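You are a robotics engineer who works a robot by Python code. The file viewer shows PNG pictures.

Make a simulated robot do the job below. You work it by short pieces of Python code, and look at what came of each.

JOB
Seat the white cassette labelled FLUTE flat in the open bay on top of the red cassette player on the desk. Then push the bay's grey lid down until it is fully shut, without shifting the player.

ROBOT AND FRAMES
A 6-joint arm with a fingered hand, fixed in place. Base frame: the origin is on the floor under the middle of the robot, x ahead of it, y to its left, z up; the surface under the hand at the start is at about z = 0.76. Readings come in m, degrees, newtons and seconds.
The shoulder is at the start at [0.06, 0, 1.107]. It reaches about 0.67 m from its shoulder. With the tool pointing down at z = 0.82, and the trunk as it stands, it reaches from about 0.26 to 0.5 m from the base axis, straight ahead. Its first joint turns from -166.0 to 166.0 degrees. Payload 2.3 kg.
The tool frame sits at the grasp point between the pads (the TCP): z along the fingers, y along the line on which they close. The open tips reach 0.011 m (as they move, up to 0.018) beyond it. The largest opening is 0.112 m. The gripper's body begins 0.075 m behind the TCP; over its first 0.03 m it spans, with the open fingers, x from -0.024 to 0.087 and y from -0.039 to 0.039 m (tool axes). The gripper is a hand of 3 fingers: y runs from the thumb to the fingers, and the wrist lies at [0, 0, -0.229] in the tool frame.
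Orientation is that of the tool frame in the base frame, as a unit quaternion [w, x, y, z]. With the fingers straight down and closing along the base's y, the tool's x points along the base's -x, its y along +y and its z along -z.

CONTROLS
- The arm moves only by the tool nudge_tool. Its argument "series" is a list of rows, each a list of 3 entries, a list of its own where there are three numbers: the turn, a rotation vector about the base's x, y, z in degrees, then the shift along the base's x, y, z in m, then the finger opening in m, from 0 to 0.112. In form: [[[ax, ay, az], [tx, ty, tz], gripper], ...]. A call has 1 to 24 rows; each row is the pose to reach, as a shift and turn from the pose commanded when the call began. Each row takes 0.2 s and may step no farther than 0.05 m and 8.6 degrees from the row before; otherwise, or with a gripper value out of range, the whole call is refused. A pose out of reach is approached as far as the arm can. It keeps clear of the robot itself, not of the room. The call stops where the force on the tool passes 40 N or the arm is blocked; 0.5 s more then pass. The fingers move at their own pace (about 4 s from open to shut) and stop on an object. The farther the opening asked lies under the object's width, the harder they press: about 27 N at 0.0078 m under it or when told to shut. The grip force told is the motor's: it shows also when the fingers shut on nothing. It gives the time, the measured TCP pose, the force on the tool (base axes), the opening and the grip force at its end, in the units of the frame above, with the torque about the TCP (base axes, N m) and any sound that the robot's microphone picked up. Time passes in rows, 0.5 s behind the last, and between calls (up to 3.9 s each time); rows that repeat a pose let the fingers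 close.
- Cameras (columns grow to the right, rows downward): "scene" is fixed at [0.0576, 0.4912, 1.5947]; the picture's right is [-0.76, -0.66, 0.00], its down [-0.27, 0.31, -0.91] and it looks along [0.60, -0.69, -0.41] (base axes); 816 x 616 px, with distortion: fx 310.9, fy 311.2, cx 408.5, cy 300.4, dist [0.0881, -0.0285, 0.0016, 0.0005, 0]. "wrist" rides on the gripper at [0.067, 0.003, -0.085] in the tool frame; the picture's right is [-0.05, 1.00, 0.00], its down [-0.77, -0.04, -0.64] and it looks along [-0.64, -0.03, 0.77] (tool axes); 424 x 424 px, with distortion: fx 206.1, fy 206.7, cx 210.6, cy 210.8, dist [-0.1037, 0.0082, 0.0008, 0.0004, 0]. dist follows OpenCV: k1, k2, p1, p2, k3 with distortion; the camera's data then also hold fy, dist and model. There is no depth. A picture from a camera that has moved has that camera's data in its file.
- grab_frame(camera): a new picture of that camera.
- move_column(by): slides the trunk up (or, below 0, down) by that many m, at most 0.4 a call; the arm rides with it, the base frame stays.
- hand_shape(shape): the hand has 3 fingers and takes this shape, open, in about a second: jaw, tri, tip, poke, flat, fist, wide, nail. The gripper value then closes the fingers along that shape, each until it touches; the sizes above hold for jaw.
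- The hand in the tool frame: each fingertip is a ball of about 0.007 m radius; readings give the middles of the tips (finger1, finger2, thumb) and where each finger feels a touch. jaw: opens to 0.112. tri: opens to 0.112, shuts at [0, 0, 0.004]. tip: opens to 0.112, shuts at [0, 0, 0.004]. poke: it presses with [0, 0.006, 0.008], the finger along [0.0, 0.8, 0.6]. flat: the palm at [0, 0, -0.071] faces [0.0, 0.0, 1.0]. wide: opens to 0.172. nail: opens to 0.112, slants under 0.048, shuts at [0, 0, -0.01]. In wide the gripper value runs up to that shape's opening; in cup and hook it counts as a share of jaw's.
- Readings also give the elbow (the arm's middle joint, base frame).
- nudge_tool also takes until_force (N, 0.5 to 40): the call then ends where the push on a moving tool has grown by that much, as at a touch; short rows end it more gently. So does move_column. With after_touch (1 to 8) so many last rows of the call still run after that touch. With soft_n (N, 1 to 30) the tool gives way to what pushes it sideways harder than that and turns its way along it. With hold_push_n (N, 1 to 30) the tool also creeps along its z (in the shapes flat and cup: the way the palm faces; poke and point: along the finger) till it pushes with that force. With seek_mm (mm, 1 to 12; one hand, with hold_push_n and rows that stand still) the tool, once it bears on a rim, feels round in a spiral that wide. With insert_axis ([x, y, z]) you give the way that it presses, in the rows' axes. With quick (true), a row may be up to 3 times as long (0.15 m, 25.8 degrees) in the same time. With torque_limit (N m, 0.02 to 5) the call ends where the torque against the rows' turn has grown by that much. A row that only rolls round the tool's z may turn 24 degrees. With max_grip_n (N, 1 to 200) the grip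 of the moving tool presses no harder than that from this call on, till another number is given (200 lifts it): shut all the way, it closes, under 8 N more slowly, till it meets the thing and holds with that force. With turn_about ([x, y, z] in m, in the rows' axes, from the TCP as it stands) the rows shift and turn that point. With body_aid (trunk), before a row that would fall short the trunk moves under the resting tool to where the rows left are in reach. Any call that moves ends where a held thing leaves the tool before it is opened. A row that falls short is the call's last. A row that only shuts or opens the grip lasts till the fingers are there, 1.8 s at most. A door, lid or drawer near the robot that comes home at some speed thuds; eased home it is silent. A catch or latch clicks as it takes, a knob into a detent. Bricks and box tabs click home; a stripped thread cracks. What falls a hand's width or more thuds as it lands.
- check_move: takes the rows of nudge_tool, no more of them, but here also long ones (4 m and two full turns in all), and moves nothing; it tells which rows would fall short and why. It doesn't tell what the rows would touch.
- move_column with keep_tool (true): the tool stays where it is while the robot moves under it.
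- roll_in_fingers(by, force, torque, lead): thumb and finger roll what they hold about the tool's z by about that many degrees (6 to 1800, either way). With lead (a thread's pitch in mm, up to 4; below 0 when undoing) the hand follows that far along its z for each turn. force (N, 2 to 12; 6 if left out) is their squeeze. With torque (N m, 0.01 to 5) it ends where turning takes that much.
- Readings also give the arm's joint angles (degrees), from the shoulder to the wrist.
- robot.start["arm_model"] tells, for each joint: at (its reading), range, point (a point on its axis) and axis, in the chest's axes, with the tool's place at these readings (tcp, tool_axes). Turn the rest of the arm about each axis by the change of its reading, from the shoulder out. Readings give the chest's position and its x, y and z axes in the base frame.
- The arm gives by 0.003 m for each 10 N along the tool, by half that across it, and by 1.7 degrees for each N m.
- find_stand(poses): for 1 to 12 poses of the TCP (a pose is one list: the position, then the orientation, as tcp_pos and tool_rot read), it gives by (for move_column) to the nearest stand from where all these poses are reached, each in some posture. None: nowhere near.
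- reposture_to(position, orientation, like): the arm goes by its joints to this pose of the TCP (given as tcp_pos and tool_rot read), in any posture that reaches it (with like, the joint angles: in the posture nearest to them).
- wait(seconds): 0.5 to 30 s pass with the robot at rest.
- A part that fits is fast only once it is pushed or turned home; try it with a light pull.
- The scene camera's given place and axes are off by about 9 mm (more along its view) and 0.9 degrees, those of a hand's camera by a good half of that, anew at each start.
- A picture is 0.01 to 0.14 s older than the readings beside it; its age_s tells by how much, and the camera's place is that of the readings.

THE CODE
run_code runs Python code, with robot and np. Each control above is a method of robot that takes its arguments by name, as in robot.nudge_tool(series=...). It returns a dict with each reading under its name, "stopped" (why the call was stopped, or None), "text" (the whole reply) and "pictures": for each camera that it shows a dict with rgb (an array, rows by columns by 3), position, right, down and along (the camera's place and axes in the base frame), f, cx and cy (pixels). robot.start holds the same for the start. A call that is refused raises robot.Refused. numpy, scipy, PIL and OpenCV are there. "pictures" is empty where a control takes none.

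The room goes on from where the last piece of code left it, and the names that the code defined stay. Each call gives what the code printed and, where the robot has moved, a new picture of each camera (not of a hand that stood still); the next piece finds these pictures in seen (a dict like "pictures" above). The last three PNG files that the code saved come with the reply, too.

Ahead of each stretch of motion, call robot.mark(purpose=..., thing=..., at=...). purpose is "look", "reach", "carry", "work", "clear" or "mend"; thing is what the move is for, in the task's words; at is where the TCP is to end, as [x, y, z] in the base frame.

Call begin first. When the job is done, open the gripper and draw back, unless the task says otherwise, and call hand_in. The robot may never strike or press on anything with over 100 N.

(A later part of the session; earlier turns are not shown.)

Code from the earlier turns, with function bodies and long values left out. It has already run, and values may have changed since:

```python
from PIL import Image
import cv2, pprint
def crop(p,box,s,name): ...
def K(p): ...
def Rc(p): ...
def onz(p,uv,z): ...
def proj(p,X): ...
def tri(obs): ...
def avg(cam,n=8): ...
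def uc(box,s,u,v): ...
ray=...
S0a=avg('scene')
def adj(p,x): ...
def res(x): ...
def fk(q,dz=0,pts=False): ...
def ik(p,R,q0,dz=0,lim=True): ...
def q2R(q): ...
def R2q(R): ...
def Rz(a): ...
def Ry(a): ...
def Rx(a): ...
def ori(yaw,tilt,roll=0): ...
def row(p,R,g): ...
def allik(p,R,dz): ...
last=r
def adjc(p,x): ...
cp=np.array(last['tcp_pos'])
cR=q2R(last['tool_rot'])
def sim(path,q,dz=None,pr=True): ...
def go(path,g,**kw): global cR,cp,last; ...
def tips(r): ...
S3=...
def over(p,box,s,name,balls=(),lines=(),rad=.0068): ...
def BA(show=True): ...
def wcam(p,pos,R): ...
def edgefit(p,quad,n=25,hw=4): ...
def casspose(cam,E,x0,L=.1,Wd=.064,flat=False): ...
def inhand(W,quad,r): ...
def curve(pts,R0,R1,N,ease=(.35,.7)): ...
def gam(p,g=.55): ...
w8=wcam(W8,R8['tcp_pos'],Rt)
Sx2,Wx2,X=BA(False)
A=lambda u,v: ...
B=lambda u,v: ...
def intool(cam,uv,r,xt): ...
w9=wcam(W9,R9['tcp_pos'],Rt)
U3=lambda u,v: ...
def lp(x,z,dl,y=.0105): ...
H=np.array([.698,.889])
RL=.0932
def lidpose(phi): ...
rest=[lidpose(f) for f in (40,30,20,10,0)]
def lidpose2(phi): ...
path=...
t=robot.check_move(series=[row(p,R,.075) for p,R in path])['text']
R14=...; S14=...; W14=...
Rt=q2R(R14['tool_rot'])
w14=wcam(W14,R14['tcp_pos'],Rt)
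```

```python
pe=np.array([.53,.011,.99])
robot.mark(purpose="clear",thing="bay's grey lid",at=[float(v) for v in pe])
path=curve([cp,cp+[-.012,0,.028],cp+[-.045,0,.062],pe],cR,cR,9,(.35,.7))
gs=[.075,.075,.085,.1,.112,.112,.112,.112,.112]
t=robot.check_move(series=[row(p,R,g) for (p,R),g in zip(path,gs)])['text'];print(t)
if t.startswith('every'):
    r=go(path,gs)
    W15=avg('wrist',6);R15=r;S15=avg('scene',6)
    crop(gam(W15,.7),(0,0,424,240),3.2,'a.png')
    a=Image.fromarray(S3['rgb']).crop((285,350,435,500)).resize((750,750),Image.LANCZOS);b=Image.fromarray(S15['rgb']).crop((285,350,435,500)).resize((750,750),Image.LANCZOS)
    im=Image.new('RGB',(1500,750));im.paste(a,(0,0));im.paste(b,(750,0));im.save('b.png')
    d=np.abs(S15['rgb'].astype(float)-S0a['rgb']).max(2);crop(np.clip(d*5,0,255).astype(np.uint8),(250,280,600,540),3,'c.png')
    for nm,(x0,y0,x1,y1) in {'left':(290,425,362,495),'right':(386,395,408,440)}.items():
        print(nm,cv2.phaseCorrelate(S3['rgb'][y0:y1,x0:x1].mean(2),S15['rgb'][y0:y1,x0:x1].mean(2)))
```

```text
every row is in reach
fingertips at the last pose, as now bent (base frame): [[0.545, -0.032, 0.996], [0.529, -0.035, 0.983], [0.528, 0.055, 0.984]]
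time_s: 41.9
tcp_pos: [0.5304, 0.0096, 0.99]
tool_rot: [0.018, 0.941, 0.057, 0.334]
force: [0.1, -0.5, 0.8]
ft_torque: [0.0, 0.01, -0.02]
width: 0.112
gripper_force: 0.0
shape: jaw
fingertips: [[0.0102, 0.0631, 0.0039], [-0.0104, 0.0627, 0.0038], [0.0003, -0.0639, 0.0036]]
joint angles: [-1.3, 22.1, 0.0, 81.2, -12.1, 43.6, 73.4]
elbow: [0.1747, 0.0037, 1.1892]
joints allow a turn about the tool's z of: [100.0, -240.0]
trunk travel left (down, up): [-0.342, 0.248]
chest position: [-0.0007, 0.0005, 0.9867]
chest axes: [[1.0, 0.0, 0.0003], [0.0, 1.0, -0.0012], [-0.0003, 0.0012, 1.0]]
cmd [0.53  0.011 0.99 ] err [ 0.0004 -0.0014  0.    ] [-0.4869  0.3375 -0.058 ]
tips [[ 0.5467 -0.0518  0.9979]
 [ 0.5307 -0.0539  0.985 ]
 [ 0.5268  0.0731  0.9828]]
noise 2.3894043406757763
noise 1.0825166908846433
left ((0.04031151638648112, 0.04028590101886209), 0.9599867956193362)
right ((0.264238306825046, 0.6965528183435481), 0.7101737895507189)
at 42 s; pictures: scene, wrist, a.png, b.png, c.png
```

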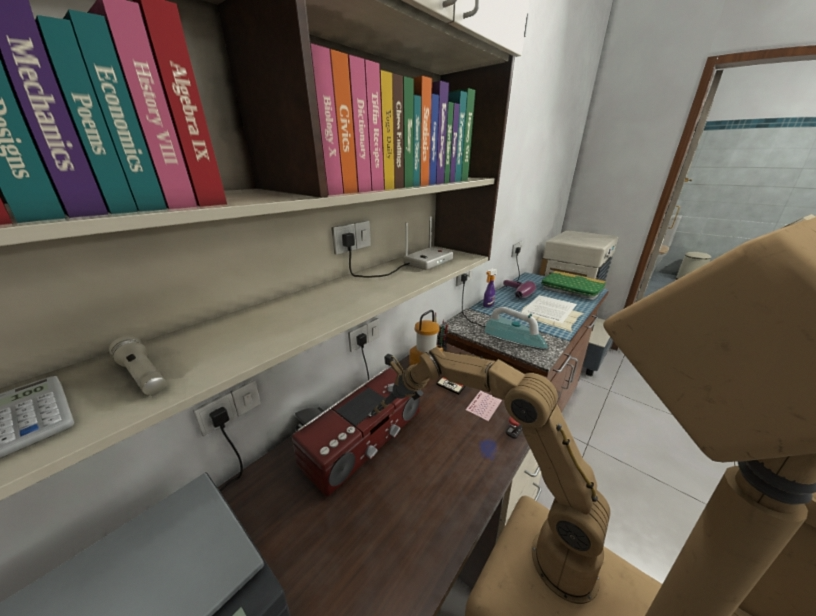

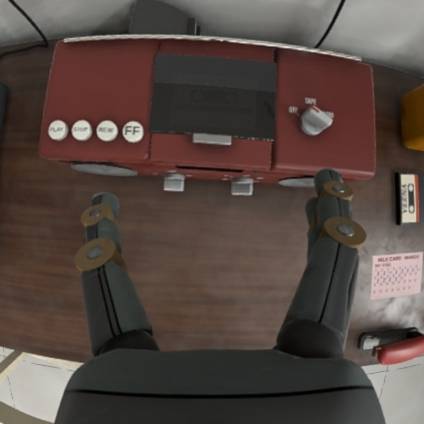

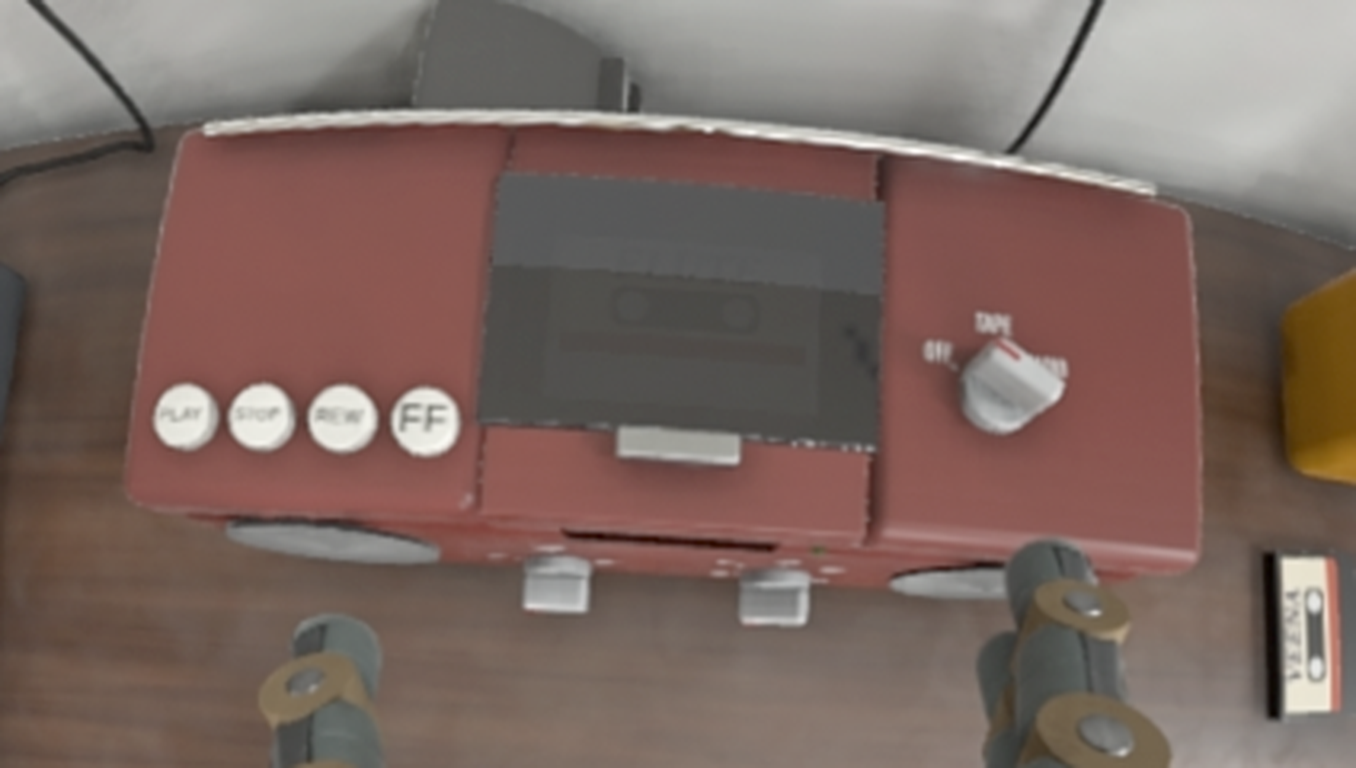

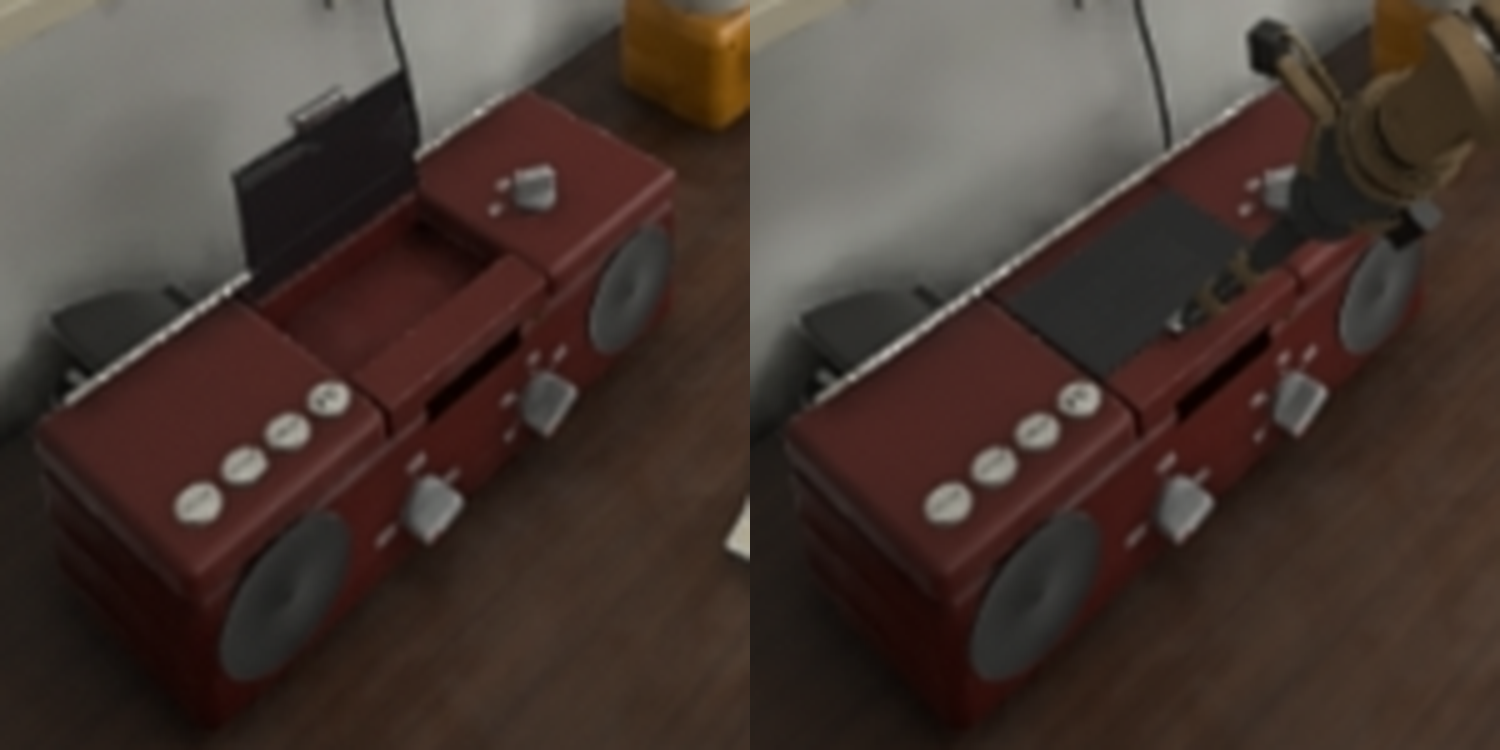

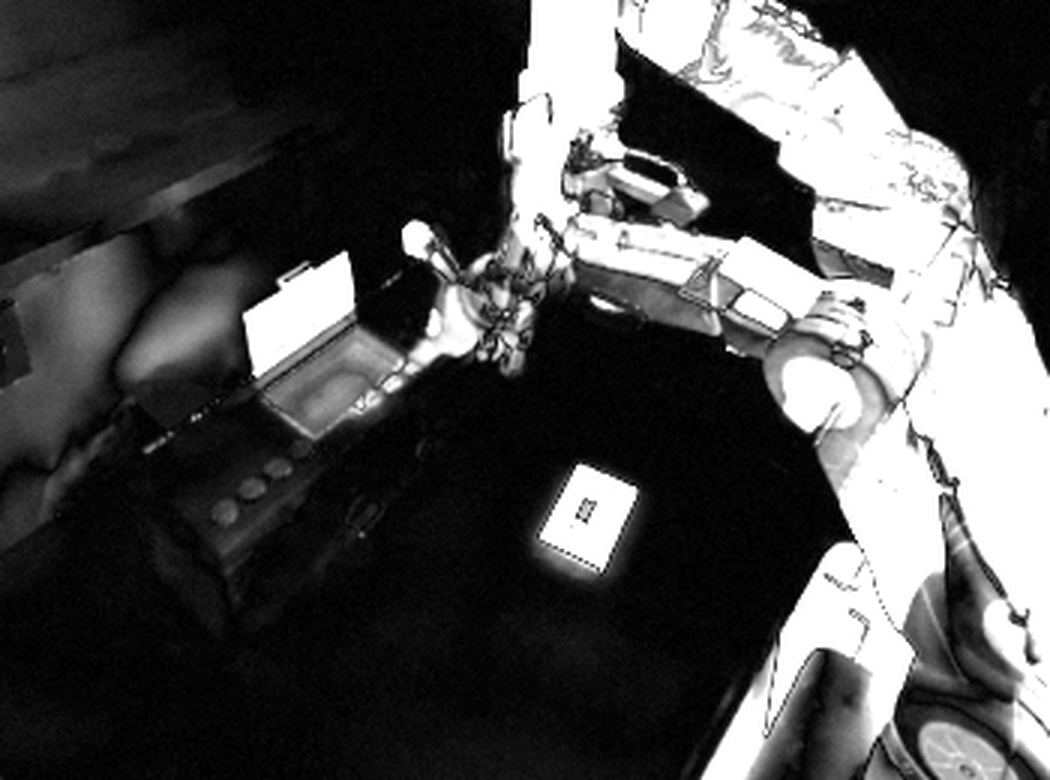

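Request:
hand_in()

```text
Handed in.
```

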